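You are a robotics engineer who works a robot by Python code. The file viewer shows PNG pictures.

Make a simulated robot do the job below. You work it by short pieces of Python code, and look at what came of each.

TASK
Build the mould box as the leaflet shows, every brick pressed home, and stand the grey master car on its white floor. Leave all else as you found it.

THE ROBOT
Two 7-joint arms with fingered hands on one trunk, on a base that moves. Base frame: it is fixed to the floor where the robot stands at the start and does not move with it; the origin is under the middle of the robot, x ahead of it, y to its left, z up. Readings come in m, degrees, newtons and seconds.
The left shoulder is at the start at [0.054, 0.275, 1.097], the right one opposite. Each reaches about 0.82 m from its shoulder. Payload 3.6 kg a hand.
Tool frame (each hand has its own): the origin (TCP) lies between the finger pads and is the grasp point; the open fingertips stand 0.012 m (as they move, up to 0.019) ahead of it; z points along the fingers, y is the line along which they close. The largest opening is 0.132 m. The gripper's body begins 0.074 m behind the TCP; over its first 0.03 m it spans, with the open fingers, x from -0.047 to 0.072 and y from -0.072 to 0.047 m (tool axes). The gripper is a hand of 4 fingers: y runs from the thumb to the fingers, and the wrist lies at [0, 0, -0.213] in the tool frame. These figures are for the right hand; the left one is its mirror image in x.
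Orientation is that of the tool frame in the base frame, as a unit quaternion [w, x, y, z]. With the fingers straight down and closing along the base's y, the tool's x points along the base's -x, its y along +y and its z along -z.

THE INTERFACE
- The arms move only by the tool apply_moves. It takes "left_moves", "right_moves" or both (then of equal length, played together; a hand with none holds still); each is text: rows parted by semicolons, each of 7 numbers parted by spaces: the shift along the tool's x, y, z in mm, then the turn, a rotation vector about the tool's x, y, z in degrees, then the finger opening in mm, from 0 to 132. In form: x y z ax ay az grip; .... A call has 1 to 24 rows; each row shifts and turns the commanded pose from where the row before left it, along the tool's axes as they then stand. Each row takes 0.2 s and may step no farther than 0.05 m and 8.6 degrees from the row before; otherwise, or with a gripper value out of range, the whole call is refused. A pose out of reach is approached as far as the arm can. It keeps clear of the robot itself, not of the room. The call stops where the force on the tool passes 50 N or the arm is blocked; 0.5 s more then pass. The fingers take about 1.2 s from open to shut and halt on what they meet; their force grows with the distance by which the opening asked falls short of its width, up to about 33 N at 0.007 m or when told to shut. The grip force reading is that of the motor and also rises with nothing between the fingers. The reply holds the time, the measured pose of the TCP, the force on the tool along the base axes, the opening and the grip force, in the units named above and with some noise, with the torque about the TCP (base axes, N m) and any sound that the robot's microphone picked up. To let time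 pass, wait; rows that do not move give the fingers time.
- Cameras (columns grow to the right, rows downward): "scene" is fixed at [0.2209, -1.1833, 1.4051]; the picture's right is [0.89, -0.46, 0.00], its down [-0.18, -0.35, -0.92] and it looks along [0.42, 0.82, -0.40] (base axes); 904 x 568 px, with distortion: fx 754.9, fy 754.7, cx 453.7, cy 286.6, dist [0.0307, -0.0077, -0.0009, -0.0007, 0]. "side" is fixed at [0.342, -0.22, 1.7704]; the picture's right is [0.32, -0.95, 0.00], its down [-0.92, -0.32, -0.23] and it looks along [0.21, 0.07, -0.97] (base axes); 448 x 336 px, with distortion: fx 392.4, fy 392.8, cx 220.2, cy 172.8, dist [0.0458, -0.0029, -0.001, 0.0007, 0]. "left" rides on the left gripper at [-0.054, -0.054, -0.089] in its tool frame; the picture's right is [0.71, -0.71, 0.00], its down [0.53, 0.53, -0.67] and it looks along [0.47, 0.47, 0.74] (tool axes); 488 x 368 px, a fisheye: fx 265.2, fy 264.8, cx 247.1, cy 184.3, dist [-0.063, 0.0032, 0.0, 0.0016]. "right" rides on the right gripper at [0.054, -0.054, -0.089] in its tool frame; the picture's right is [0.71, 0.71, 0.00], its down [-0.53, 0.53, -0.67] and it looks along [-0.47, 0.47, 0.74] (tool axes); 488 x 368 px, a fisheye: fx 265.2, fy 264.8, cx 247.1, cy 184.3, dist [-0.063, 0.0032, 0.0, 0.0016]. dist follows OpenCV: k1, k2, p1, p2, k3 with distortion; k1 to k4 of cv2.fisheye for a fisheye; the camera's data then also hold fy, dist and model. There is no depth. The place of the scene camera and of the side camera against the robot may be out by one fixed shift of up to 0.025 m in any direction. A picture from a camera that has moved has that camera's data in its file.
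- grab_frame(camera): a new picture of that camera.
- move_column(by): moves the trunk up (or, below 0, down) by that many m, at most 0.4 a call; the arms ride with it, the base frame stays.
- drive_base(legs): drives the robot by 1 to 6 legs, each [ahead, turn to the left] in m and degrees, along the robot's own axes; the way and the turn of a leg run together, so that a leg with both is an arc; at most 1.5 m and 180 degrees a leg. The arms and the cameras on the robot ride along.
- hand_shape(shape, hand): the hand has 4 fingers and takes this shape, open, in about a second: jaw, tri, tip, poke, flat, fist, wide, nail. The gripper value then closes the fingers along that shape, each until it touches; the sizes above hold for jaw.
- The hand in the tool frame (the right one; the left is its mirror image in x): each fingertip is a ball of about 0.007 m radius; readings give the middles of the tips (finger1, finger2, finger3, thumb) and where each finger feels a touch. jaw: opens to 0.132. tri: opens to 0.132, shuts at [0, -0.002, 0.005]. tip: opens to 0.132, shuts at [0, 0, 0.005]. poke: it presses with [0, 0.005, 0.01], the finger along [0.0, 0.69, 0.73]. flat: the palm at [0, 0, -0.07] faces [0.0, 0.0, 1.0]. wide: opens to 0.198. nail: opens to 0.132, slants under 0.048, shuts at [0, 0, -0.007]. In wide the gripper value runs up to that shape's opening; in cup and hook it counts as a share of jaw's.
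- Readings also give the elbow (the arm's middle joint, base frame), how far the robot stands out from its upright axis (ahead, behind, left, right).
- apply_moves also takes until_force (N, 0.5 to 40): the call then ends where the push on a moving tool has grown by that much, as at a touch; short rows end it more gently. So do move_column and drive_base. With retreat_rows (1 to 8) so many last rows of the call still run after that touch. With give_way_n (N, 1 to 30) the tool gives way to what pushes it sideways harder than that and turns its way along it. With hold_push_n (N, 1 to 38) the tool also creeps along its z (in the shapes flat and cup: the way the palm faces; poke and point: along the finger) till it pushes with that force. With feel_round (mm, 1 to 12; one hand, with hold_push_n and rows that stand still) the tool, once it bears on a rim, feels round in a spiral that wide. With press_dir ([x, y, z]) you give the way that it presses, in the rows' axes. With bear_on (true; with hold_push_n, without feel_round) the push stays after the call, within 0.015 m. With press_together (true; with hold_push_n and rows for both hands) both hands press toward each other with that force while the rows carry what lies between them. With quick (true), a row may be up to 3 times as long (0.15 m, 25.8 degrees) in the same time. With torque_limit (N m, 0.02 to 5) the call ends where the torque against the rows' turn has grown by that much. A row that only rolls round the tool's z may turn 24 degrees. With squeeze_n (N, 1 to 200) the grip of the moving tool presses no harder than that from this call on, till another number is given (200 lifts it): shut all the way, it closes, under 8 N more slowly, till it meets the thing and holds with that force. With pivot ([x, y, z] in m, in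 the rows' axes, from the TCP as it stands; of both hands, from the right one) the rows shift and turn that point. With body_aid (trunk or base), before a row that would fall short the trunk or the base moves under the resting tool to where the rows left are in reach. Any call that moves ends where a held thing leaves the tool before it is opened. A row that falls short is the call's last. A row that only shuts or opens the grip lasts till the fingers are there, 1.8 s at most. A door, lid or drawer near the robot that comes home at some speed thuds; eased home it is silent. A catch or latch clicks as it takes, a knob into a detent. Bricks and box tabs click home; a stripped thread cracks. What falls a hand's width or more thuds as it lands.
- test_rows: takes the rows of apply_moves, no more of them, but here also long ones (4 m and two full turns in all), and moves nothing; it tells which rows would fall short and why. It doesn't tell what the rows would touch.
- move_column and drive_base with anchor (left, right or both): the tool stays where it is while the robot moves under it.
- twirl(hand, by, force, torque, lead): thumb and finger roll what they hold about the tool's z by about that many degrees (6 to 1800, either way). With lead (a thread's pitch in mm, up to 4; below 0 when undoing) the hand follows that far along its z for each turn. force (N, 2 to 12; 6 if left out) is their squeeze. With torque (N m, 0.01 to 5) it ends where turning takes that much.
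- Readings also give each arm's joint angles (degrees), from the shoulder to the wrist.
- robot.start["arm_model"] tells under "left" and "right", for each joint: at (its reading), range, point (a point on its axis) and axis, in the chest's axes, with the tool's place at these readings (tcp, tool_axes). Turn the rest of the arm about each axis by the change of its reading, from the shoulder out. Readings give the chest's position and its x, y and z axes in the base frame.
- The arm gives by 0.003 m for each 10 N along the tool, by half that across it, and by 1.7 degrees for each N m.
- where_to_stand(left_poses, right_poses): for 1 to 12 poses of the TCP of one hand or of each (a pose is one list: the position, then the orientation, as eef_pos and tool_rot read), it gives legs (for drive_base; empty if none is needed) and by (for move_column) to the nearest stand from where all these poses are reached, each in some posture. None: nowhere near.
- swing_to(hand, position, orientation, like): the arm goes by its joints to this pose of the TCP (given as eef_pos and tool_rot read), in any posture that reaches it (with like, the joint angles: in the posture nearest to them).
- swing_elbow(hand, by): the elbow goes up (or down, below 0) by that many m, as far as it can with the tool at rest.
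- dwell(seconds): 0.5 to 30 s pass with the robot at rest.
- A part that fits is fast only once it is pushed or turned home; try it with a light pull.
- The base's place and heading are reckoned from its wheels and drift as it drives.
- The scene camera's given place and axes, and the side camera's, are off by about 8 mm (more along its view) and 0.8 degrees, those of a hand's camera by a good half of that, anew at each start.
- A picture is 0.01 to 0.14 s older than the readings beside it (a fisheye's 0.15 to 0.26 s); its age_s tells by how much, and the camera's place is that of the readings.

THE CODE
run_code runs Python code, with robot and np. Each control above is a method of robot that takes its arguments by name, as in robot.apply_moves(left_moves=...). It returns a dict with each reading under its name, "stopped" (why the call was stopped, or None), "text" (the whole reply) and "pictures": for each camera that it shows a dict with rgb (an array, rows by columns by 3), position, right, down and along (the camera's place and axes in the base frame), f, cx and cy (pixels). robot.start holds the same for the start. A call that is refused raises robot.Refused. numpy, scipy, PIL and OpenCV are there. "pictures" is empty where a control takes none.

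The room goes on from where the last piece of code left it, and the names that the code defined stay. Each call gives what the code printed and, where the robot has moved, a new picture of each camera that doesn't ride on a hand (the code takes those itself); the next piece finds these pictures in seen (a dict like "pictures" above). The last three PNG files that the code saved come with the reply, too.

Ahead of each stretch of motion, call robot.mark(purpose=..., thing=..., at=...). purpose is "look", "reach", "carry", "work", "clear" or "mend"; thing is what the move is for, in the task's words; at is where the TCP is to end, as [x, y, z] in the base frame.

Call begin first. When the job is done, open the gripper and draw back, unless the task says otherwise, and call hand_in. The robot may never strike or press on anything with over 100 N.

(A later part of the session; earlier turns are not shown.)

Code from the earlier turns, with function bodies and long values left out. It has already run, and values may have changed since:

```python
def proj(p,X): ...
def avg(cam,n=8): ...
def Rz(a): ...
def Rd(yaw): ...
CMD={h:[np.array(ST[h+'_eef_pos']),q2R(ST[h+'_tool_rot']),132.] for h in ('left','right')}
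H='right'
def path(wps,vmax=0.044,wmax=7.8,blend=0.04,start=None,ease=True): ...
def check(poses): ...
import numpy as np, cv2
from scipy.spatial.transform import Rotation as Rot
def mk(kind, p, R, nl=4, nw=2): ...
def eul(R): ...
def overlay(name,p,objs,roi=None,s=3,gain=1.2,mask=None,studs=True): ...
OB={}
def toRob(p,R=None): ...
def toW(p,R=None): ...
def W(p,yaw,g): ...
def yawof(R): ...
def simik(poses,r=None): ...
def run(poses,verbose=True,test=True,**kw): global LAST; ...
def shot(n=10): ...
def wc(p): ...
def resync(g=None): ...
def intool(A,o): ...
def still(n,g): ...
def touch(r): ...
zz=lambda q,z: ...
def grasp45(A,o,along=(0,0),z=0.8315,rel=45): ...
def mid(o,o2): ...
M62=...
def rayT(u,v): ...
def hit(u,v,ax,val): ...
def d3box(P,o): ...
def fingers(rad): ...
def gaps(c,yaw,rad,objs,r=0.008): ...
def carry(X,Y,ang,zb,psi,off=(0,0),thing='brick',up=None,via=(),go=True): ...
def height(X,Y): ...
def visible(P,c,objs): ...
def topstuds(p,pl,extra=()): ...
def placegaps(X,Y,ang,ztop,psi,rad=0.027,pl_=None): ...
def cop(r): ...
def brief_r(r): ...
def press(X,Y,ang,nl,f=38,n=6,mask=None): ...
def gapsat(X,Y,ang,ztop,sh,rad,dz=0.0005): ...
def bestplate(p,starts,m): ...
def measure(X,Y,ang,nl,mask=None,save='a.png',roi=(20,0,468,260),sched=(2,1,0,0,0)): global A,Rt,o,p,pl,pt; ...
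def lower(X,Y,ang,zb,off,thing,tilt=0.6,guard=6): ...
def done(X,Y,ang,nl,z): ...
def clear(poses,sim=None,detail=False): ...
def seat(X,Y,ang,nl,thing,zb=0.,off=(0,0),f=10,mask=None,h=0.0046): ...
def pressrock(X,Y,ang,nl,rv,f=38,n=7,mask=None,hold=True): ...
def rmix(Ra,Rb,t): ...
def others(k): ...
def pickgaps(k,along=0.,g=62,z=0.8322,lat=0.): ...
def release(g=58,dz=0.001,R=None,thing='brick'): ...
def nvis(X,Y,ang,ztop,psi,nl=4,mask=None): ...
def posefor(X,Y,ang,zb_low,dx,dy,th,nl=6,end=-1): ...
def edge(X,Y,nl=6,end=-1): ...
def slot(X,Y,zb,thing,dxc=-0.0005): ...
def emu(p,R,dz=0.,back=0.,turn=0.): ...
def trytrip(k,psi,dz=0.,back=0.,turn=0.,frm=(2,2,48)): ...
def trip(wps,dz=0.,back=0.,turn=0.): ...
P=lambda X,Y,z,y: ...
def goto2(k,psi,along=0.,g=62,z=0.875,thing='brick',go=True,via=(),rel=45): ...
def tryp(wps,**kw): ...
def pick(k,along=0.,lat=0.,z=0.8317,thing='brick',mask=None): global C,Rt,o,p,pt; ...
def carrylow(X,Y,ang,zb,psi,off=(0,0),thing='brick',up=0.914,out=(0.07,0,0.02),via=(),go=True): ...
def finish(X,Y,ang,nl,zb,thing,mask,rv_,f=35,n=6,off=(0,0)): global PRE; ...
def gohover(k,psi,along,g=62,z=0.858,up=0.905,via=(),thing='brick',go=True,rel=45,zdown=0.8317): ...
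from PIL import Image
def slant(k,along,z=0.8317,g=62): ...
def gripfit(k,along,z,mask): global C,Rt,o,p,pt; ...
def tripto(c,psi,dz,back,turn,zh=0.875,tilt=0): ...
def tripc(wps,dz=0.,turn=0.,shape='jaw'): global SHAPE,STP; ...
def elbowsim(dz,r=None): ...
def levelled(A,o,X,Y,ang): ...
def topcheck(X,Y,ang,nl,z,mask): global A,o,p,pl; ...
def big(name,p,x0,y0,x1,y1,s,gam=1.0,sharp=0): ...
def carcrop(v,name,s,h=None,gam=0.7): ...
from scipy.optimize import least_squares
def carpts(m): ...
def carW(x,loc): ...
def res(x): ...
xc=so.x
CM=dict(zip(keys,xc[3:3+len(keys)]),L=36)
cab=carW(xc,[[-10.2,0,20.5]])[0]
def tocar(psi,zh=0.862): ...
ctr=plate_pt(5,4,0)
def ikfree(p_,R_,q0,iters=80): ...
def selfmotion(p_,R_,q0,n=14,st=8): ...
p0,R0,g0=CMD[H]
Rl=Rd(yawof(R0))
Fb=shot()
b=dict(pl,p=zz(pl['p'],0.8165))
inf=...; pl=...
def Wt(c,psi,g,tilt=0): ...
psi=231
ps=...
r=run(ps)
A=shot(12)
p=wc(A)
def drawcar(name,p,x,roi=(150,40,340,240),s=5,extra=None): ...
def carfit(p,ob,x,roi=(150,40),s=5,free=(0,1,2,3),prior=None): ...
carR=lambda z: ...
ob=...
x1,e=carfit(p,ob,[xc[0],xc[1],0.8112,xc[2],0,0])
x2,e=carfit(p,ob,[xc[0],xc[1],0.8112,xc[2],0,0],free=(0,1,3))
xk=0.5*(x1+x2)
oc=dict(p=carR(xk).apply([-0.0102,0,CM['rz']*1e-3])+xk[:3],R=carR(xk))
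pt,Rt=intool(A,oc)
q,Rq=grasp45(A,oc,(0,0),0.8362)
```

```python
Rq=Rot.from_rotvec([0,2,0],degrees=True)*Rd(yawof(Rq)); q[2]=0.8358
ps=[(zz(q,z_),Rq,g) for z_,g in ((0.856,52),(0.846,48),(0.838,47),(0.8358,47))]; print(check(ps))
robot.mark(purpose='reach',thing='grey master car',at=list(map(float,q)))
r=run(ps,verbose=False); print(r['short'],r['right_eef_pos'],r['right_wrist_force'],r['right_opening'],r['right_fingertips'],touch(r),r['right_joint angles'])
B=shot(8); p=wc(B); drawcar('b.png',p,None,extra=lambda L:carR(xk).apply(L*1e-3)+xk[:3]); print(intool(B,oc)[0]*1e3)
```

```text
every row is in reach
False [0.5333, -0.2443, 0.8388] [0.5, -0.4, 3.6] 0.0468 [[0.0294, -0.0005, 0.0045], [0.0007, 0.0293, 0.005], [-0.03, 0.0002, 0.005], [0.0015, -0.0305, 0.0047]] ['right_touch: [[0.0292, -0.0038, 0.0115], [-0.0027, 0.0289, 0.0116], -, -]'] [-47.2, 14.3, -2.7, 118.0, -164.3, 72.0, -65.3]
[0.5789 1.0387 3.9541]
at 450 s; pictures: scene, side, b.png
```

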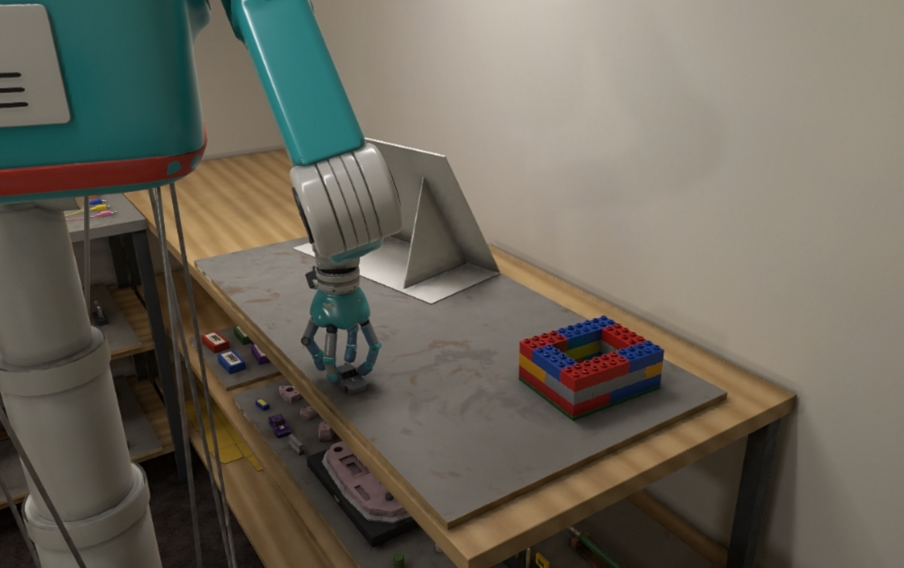

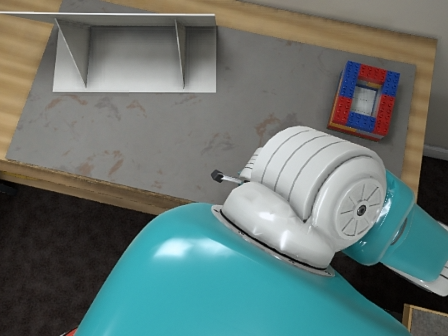

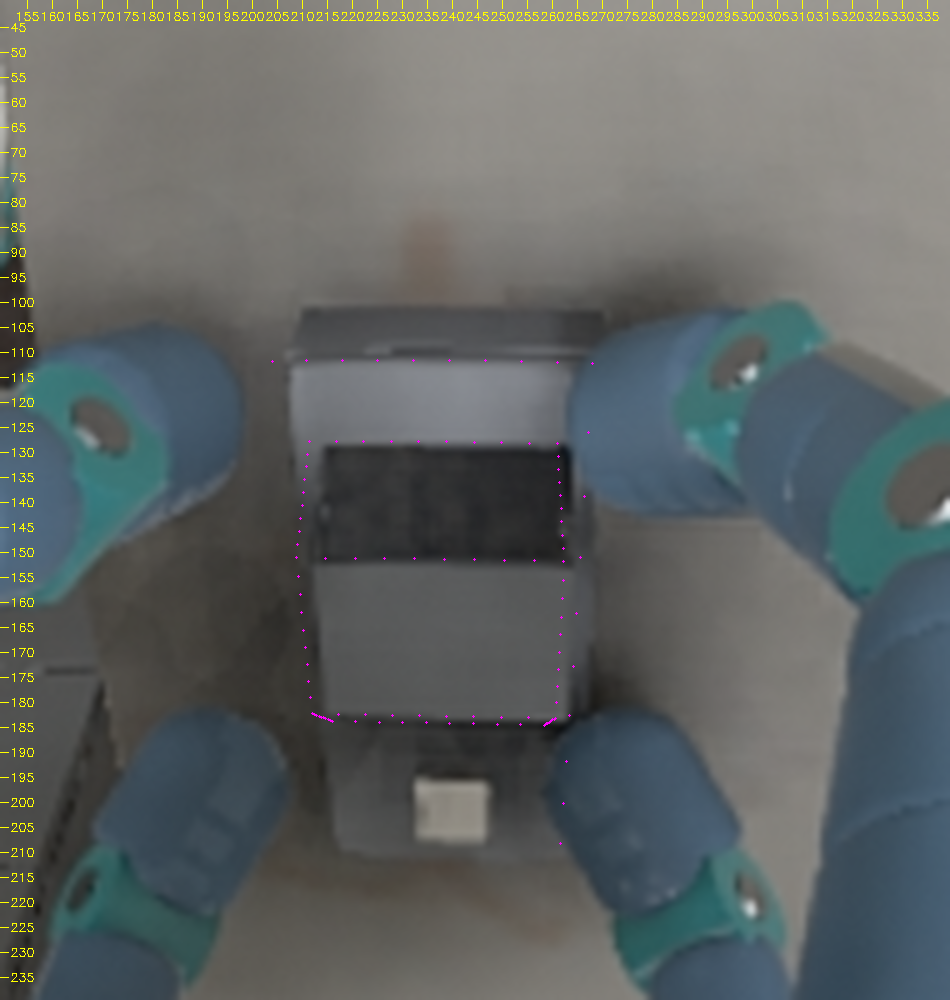

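```python
p0,R0,_=CMD[H]; q=zz(p0+R0.apply([0.0019,0.0019,0]),0.8374)
r=run([(zz(p0,0.8385),R0,47),(zz(q,0.8385),R0,47),(q,R0,42),(q,R0,0)],verbose=False,squeeze_n=5); print(r['short'],r['time'],r['right_eef_pos'],r['right_wrist_force'],r['right_opening'],r['right_grip_force'],r['right_fingertips'],touch(r))
C=shot(8); p=wc(C); drawcar('a.png',p,None,extra=lambda L:carR(xk).apply(L*1e-3)+xk[:3]); print(intool(C,oc)[0]*1e3); print(r['text'])
```

```text
False 452.0 [0.5339, -0.2442, 0.8379] [0.0, 0.1, 3.0] 0.0294 5.1 [[0.018, -0.0002, 0.0036], [-0.0007, 0.0233, 0.0046], [-0.0242, 0.0002, 0.0062], [-0.0001, -0.0186, 0.0037]] ['right_touch: [[0.0161, -0.0022, 0.0102], [-0.0034, 0.0216, 0.0135], [-0.0221, 0.0019, 0.0108], [-0.0018, -0.0177, 0.0111]]']
[-1.58   -0.8524  4.8008]
time: 452.0
left_eef_pos: [0.2682, 0.1565, 1.3316]
left_tool_rot: [-0.001, -0.654, 0.756, -0.001]
left_wrist_force: [-0.4, -0.3, -0.1]
left_wrist_torque: [0.02, 0.01, -0.03]
left_opening: 0.1318
left_grip_force: 0.2
left_shape: jaw
left_fingertips: [[-0.0726, -0.0001, 0.0047], [0.0002, 0.0725, 0.0049], [0.073, -0.0001, 0.0048], [0.0006, -0.0722, 0.0054]]
left_joint angles: [105.3, 20.4, -68.8, 76.7, -75.6, 97.5, -10.3]
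left_elbow: [-0.0166, 0.1193, 1.5032]
right_eef_pos: [0.5339, -0.2442, 0.8379]
right_tool_rot: [-0.007, 0.9, 0.437, -0.014]
right_wrist_force: [0.0, 0.1, 3.0]
right_wrist_torque: [0.0, -0.03, 0.02]
right_opening: 0.0294
right_grip_force: 5.1
right_shape: jaw
right_fingertips: [[0.018, -0.0002, 0.0036], [-0.0007, 0.0233, 0.0046], [-0.0242, 0.0002, 0.0062], [-0.0001, -0.0186, 0.0037]]
right_touch: [[0.0161, -0.0022, 0.0102], [-0.0034, 0.0216, 0.0135], [-0.0221, 0.0019, 0.0108], [-0.0018, -0.0177, 0.0111]]
right_joint angles: [-47.0, 14.6, -2.5, 118.0, -163.8, 72.1, -65.4]
right_elbow: [0.475, -0.4997, 1.1701]
right joints allow a turn about the tool's z of: [240.0, -170.0]
trunk travel left (down, up): [-0.668, 0.008]
robot x, y, heading: [0.1718, -0.2509, 81.8]
stands out: [0.498, 0.264, 0.343, 0.412]
chest position: [0.1721, -0.2502, 1.3909]
chest axes: [[0.1427, 0.9898, 0.0], [-0.9898, 0.1427, -0.0001], [-0.0001, 0.0, 1.0]]
stops so far: 1
at 452 s; pictures: scene, side, a.png
```

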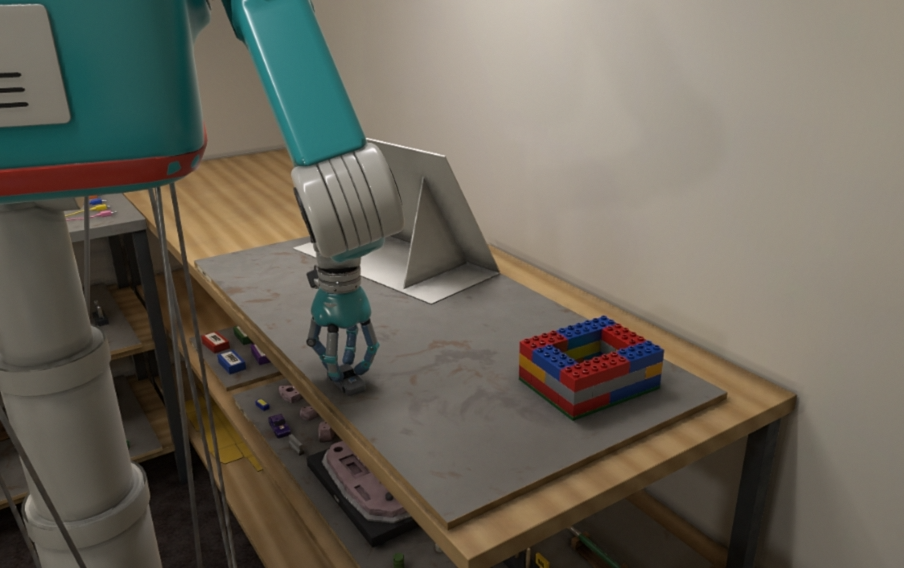

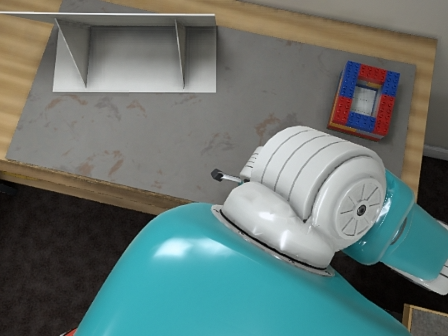

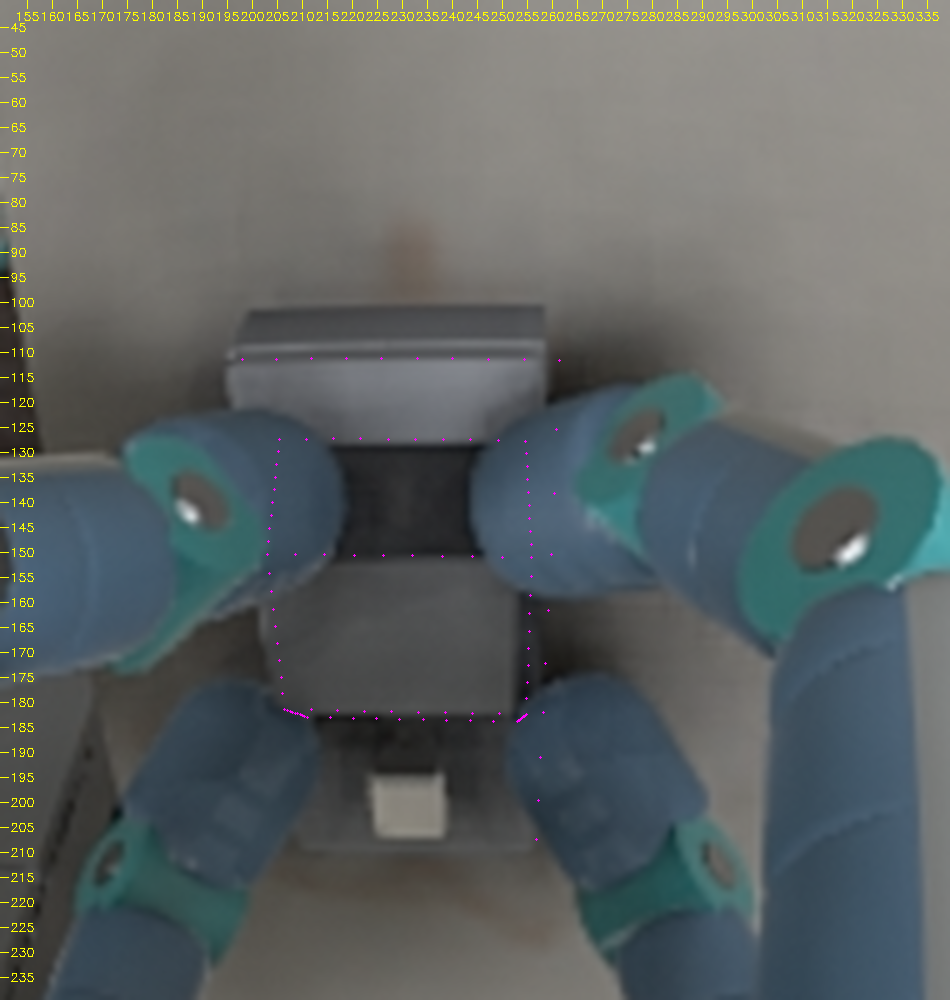

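```python
p0,R0,_=CMD[H]; q=zz(p0+R0.apply([-0.0005,-0.0005,0]),0.8392)
r=run([(q,R0,0)]*3,verbose=False); print(r['short'],r['time'],r['right_eef_pos'],r['right_wrist_force'],r['right_opening'],r['right_grip_force'],r['right_fingertips'],touch(r))
C=shot(8); p=wc(C); drawcar('a.png',p,None,extra=lambda L:carR(xk).apply(L*1e-3)+xk[:3]); print(intool(C,oc)[0]*1e3)
big('b.png',avg('scene',20),300,330,390,405,11,0.7,1.0); None
```

```text
False 452.7 [0.5343, -0.2433, 0.8396] [0.0, 1.0, 1.2] 0.0286 5.1 [[0.0175, 0.0008, 0.004], [0.0, 0.0204, 0.0057], [-0.0242, -0.0004, 0.005], [0.0, -0.0166, 0.0043]] ['right_touch: [[0.0139, -0.0008, 0.0093], [-0.0023, 0.0172, 0.0069], [-0.0216, 0.0011, 0.0086], [-0.0031, -0.0159, 0.0097]]']
[-2.1044  0.0956  6.719 ]
at 453 s; pictures: scene, side, a.png, b.png
```

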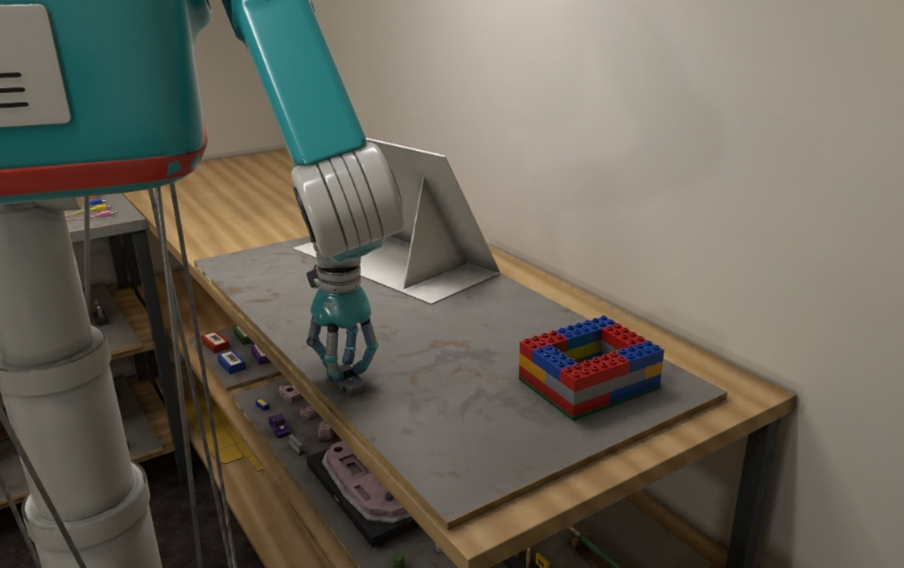

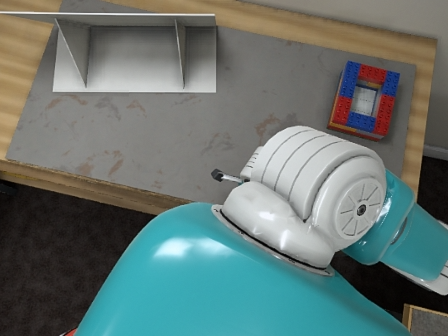

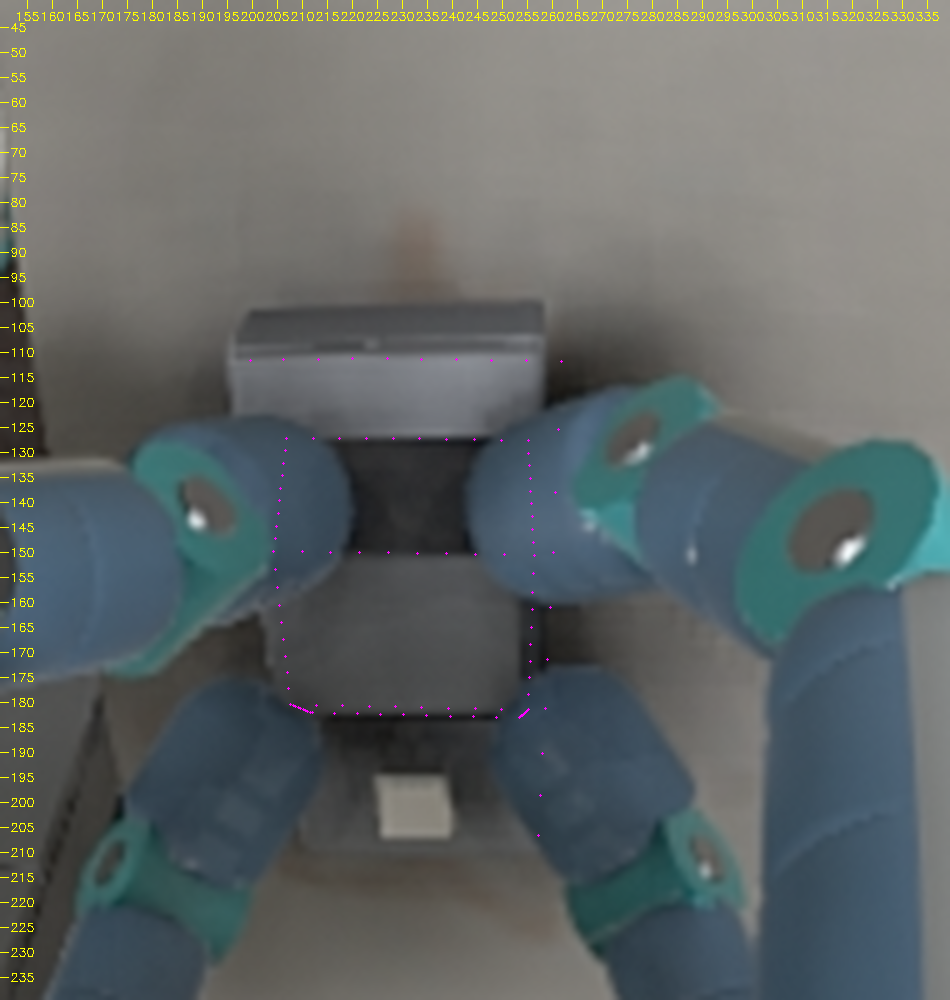

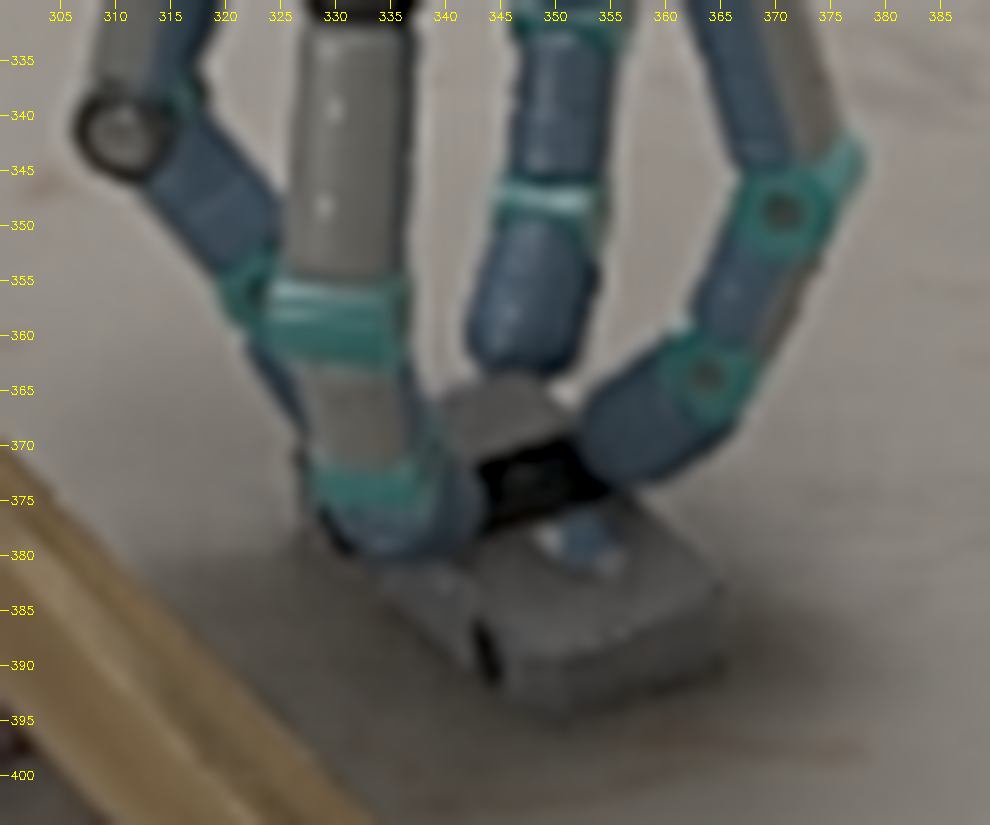

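```python
p0,R0,_=CMD[H]; q=zz(p0+R0.apply([-0.0027,0.0007,0]),0.8380)
robot.mark(purpose='mend',thing='grey master car',at=list(map(float,q)))
r=run([(p0,R0,39),(zz(q,0.8388),R0,39),(q,R0,39),(q,R0,0)],verbose=False); print(r['short'],r['time'],r['right_eef_pos'],r['right_wrist_force'],r['right_opening'],r['right_grip_force'],r['right_fingertips'],touch(r))
print(np.round((np.array(r['right_touch'])-np.array(r['right_fingertips']))*1e3,1) if isinstance(r.get('right_touch'),list) and all(isinstance(t,list) for t in r['right_touch']) else r.get('right_touch'))
C=shot(8); p=wc(C); drawcar('a.png',p,None,extra=lambda L:carR(xk).apply(L*1e-3)+xk[:3]); print(intool(C,oc)[0]*1e3)
big('b.png',avg('scene',20),300,330,390,405,11,0.7,1.0); None
```

```text
False 455.0 [0.5333, -0.246, 0.8396] [0.4, -0.4, 2.9] 0.0302 3.5 [[0.0189, 0.0002, 0.0036], [0.0007, 0.019, 0.0033], [-0.0209, -0.0004, 0.005], [-0.0001, -0.0193, 0.0042]] ['right_touch: [[0.0143, -0.0016, 0.0058], [-0.0023, 0.0162, 0.009], [-0.0202, 0.0003, 0.0122], [-0.0028, -0.0165, 0.0055]]']
[[-4.6 -1.8  2.2]
 [-3.  -2.8  5.7]
 [ 0.7  0.7  7.2]
 [-2.7  2.8  1.3]]
[ 0.0854 -0.2378  6.6261]
at 455 s; pictures: scene, side, a.png, b.png
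```

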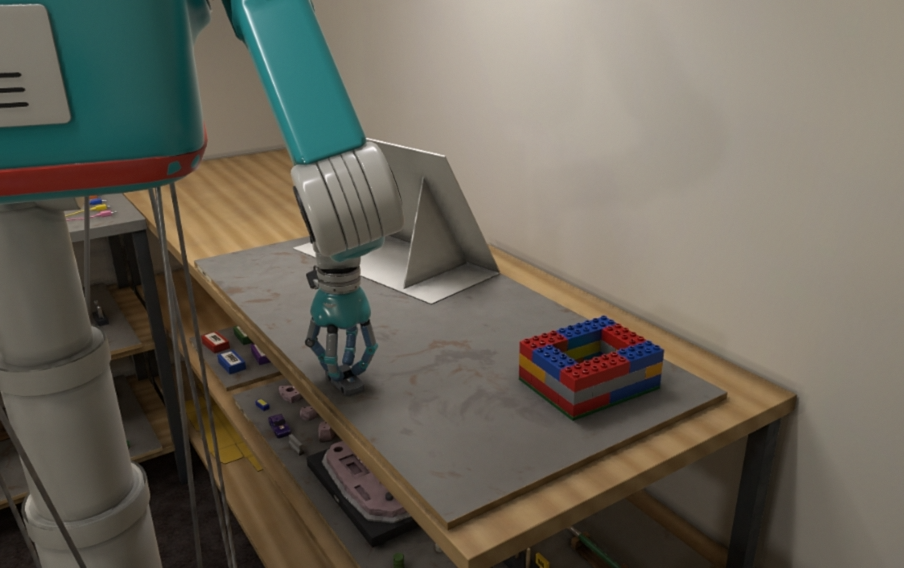

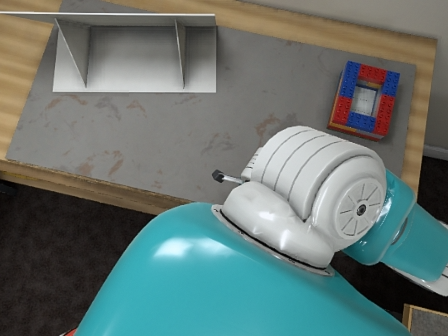

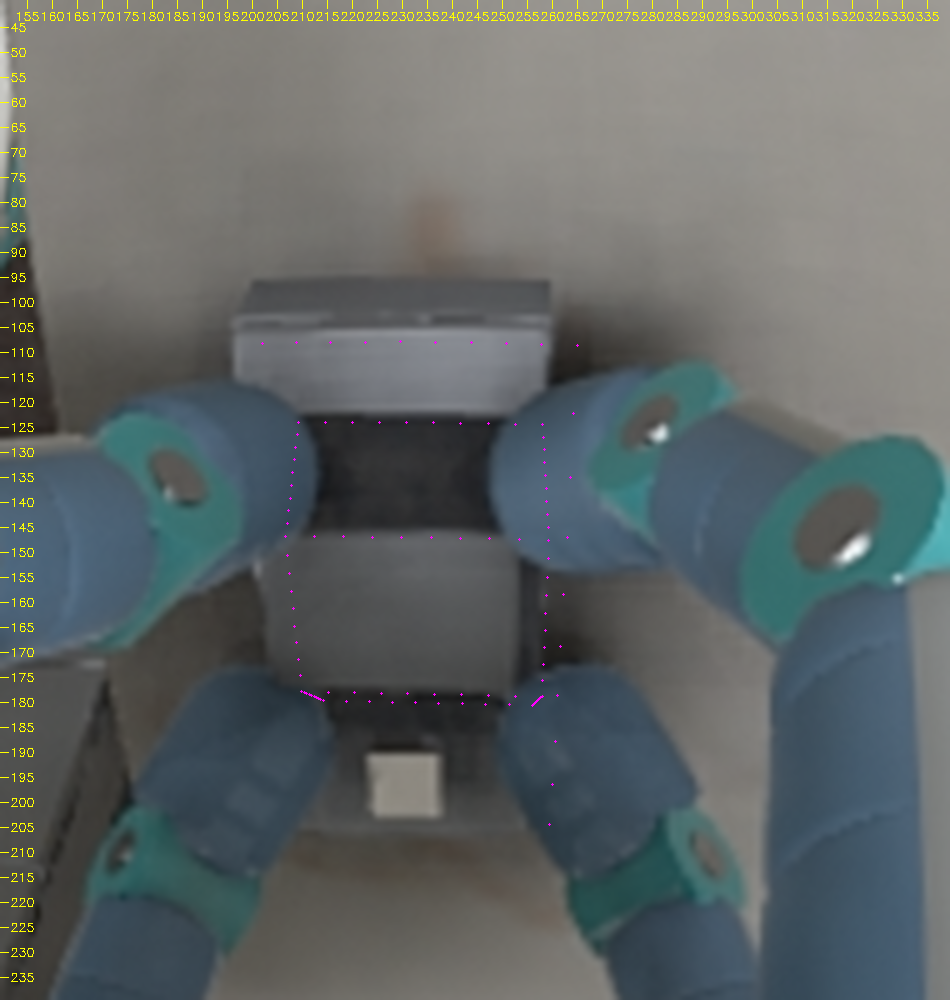

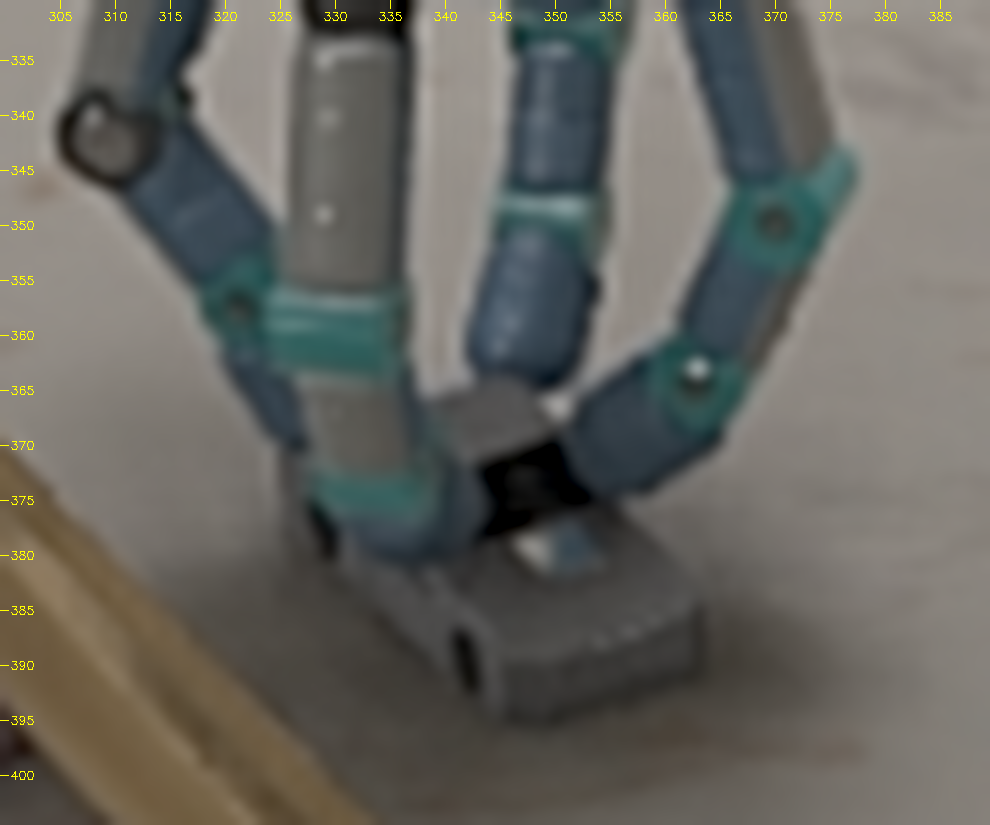

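```python
p0,R0,_=CMD[H]; robot.mark(purpose='carry',thing='grey master car',at=list(map(float,toRob(zz(ctr,0.872)))))
def tz(r):
    try: return np.round((np.array(r['right_touch'],float)-np.array(r['right_fingertips']))*1e3,1).tolist()
    except Exception: return touch(r)
r=run([(zz(p0,z_),R0,0) for z_ in (0.8385,0.8395,0.841,0.844,0.849)],verbose=False); print(r['stopped'],r['time'],r['right_eef_pos'],r['right_wrist_force'],r['right_opening'],r['right_grip_force'],r['right_fingertips'],tz(r))
C2_=C; C=shot(8); p=wc(C); big('a.png',p,150,40,340,240,5,0.75,0.4)
big('b.png',avg('scene',20),300,330,390,405,11,0.7,1.0); None
```

```text
stopped in row 5 (right hand): the held thing left the tool; the commanded pose is now the measured one 456.9 [0.5329, -0.246, 0.8495] [-0.4, -0.2, 0.9] 0.0172 0.2 [[0.0143, 0.0001, 0.0044], [-0.0008, 0.0139, 0.0052], [-0.0154, 0.0001, 0.0043], [-0.0004, -0.0152, 0.0048]] []
at 457 s; pictures: scene, side, a.png, b.png
```

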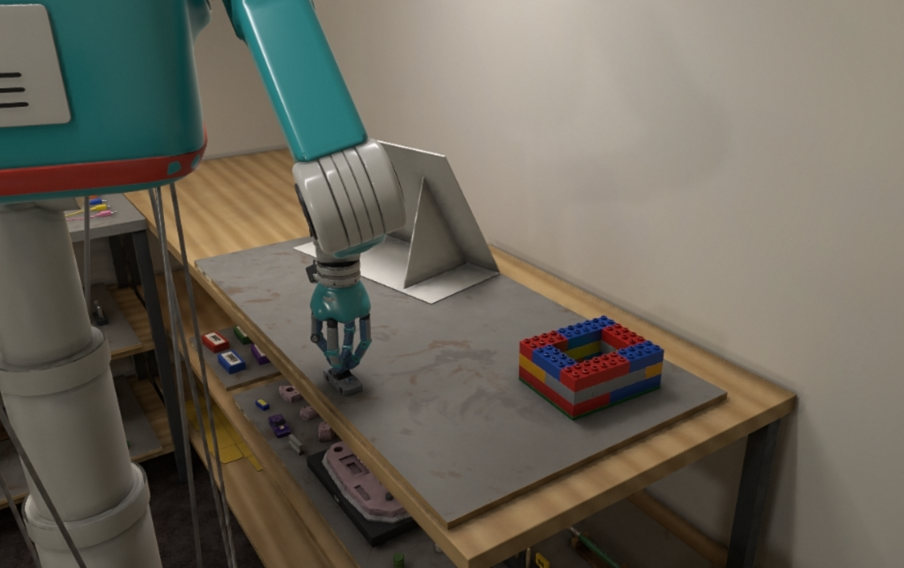

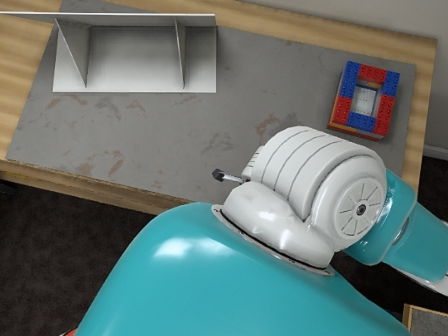

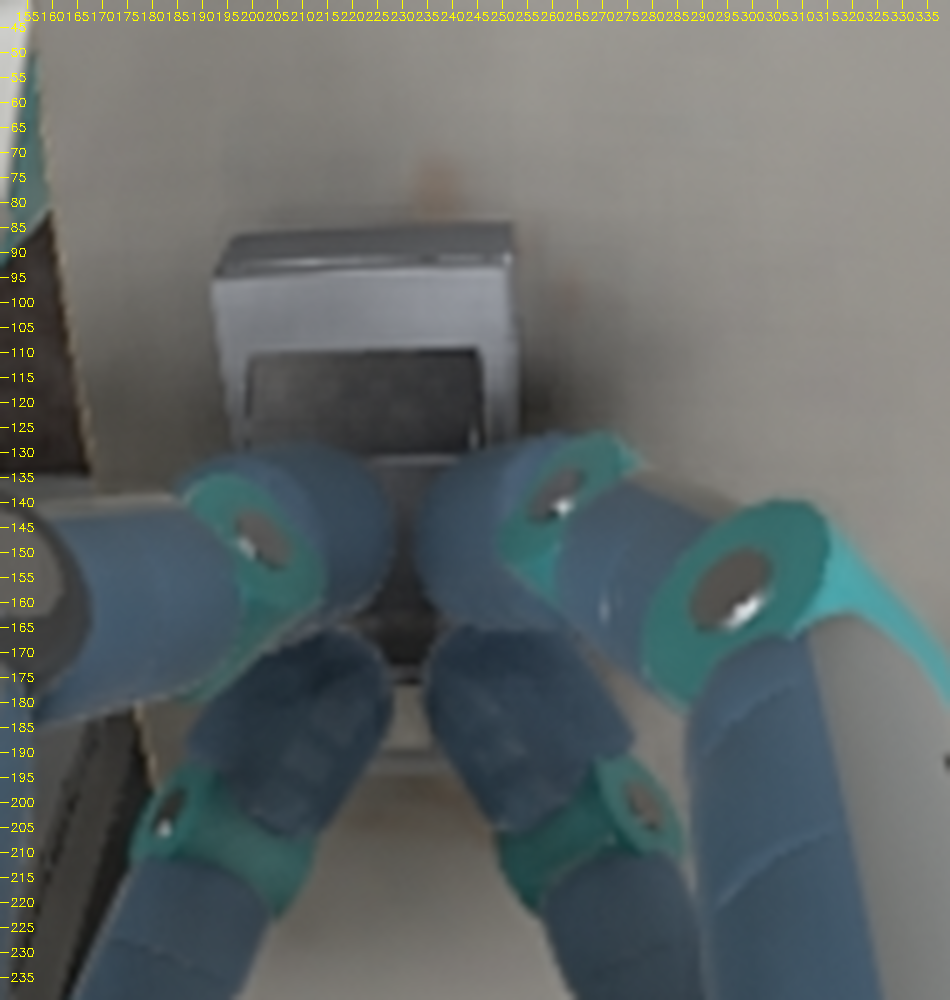

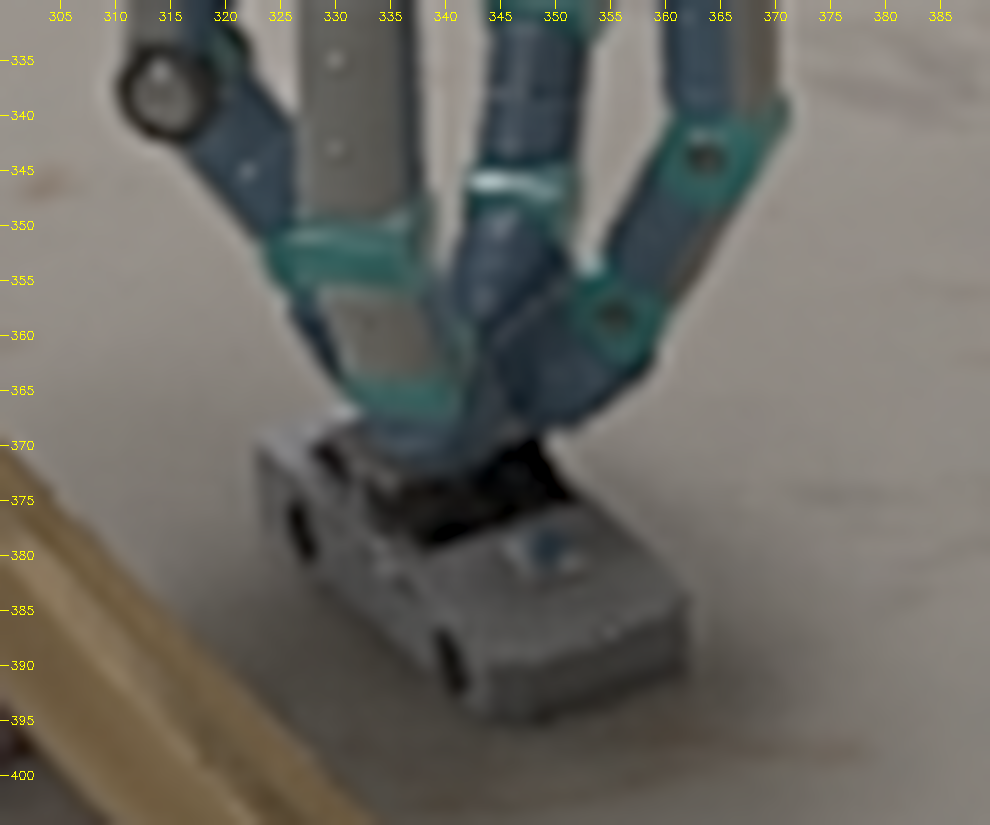

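```python
print(resync(17),CMD[H][0]); p0,R0,_=CMD[H]; Rq=Rot.from_rotvec([0,2,0],degrees=True)*Rd(yawof(R0))
robot.mark(purpose='mend',thing='grey master car',at=list(map(float,zz(p0,0.828))))
r=run([(p0+[-0.002,0,0.001],Rq,58)],verbose=False); print(r['short'],r['right_eef_pos'],r['right_opening'],r['right_joint angles'])
A=shot(12); p=wc(A); big('a.png',p,150,40,340,240,5,0.75,0.4); None
```

```text
0.003201838229922305 [ 0.5331 -0.2462  0.8477]
False [0.5315, -0.2467, 0.8491] 0.0528 [-48.4, 14.8, -2.7, 120.7, -163.8, 73.3, -64.8]
at 458 s; pictures: scene, side, a.png
```

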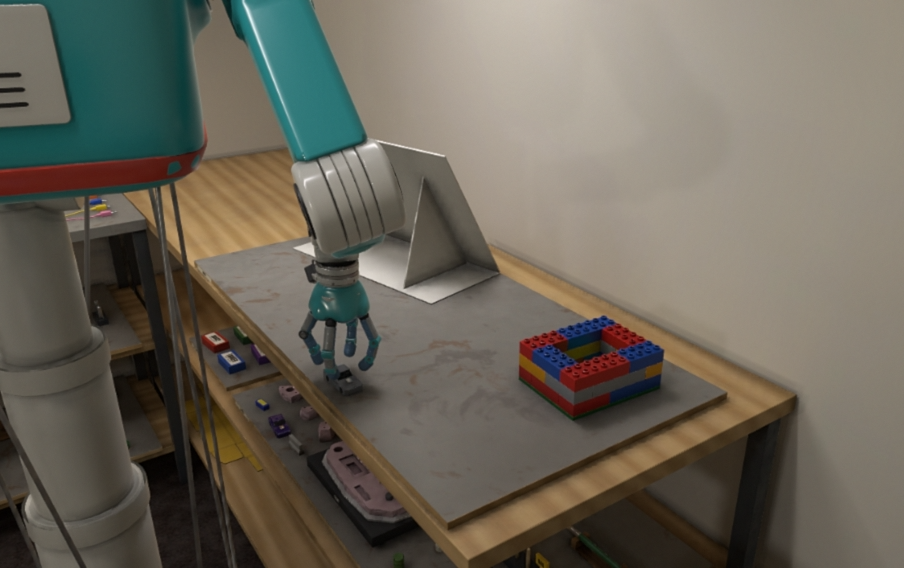

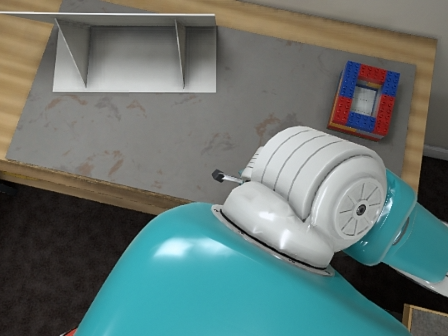

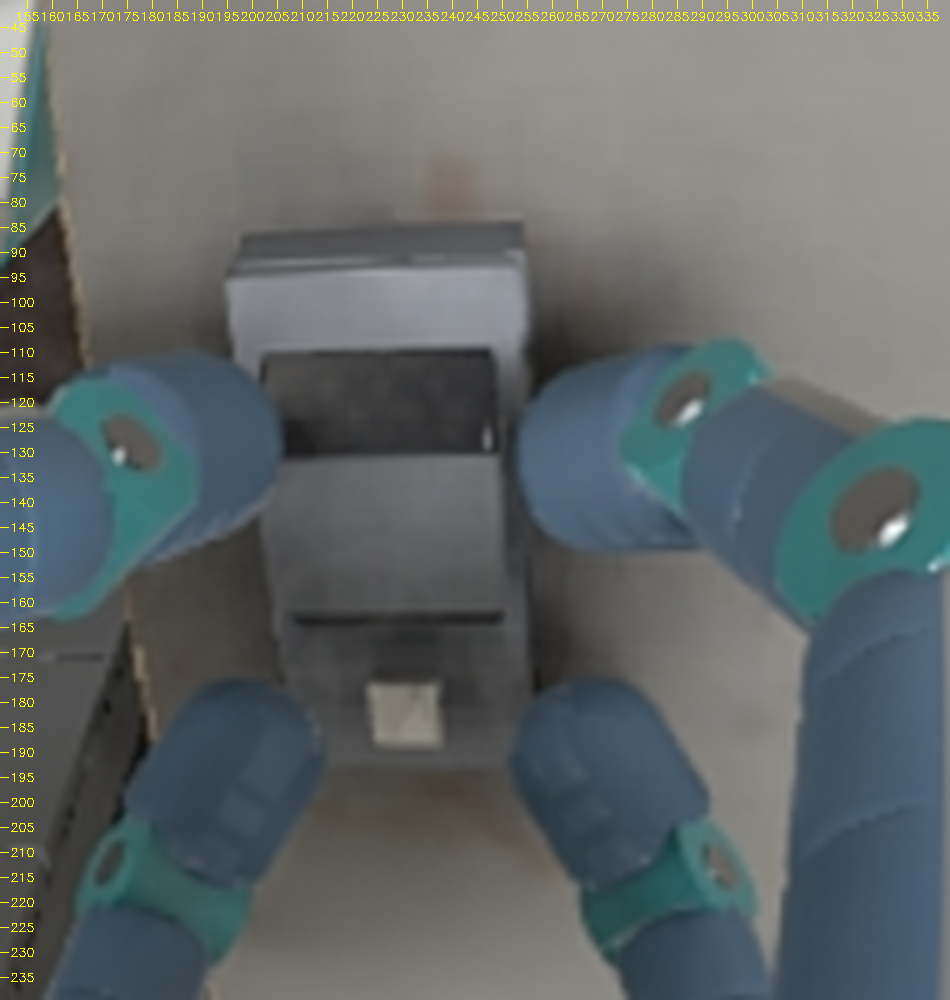

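```python
ob=dict(dr=(227,279),dl=(527,265),br=(262,354),bl=(495,348),rrl=(500,454),rfl=(504,611),wr=(294,625),wl=(503,623))
x1,e=carfit(p,ob,xk); print(x1,e); xk=x1
oc=dict(p=carR(xk).apply([-0.008,0,CM['rz']*1e-3])+xk[:3],R=carR(xk)); pt,Rt=intool(A,oc); print(pt*1e3,eul(Rt),A['tcp'],CMD[H][0])
q,Rq=grasp45(A,oc,(0,0),0.8280); Rq=Rot.from_rotvec([0,2,0],degrees=True)*Rd(yawof(Rq)); print(q,yawof(Rq))
ps=[(zz(q,z_),Rq,g) for z_,g in ((0.846,60),(0.838,60),(0.831,60),(0.828,60))]; print(check(ps)); drawcar('a.png',p,None,extra=lambda L:carR(xk).apply(L*1e-3)+xk[:3])
if check(ps)=='every row is in reach' and e<0.8:
    robot.mark(purpose='reach',thing='grey master car',at=list(map(float,q)))
    r=run(ps,verbose=False); print(r['short'],r['right_eef_pos'],r['right_wrist_force'],r['right_opening'],touch(r),r['right_joint angles'])
    if not r['short'] and r['right_wrist_force'][2]<2 and not touch(r):
        r=run(still(1,0),verbose=False,squeeze_n=12); print(r['short'],r['time'],r['right_eef_pos'],r['right_wrist_force'],r['right_opening'],r['right_grip_force'],r['right_fingertips'],touch(r),tz(r))
    C=shot(8); p=wc(C); drawcar('a.png',p,None,extra=lambda L:carR(xk).apply(L*1e-3)+xk[:3]); print(intool(C,oc)[0]*1e3)
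    big('b.png',avg('scene',20),300,330,390,405,11,0.7,1.0)
```

```text
[  0.5204  -0.2561   0.8105 -82.5192   0.       0.    ] 0.449475383806248
[-1.7343 -3.7944 15.7598] [-178.0711    0.3176  133.5179] [ 0.5315 -0.2467  0.8491] [ 0.5311 -0.2462  0.8487]
[ 0.5267 -0.2455  0.828 ] -126.73159250682076
every row is in reach
False [0.5261, -0.2446, 0.8292] [0.2, -0.1, 0.6] 0.0584 [] [-46.5, 17.9, -6.6, 116.4, -164.3, 69.4, -62.0]
False 460.2 [0.5262, -0.245, 0.8293] [-0.2, -0.3, 0.9] 0.0399 11.6 [[0.0276, -0.0001, 0.0046], [0.0001, 0.0265, 0.0065], [-0.028, 0.0004, 0.0054], [0.0004, -0.0269, 0.0052]] ['right_touch: [[0.0238, -0.0022, 0.0069], [-0.0029, 0.0245, 0.0068], [-0.0242, 0.0028, 0.0067], [0.003, -0.0244, 0.0061]]'] [[-3.8, -2.1, 2.3], [-3.0, -2.0, 0.3], [3.8, 2.4, 1.3], [2.6, 2.5, 0.9]]
[-0.0655 -1.7962 -4.2404]
at 460 s; pictures: scene, side, a.png, b.png
```

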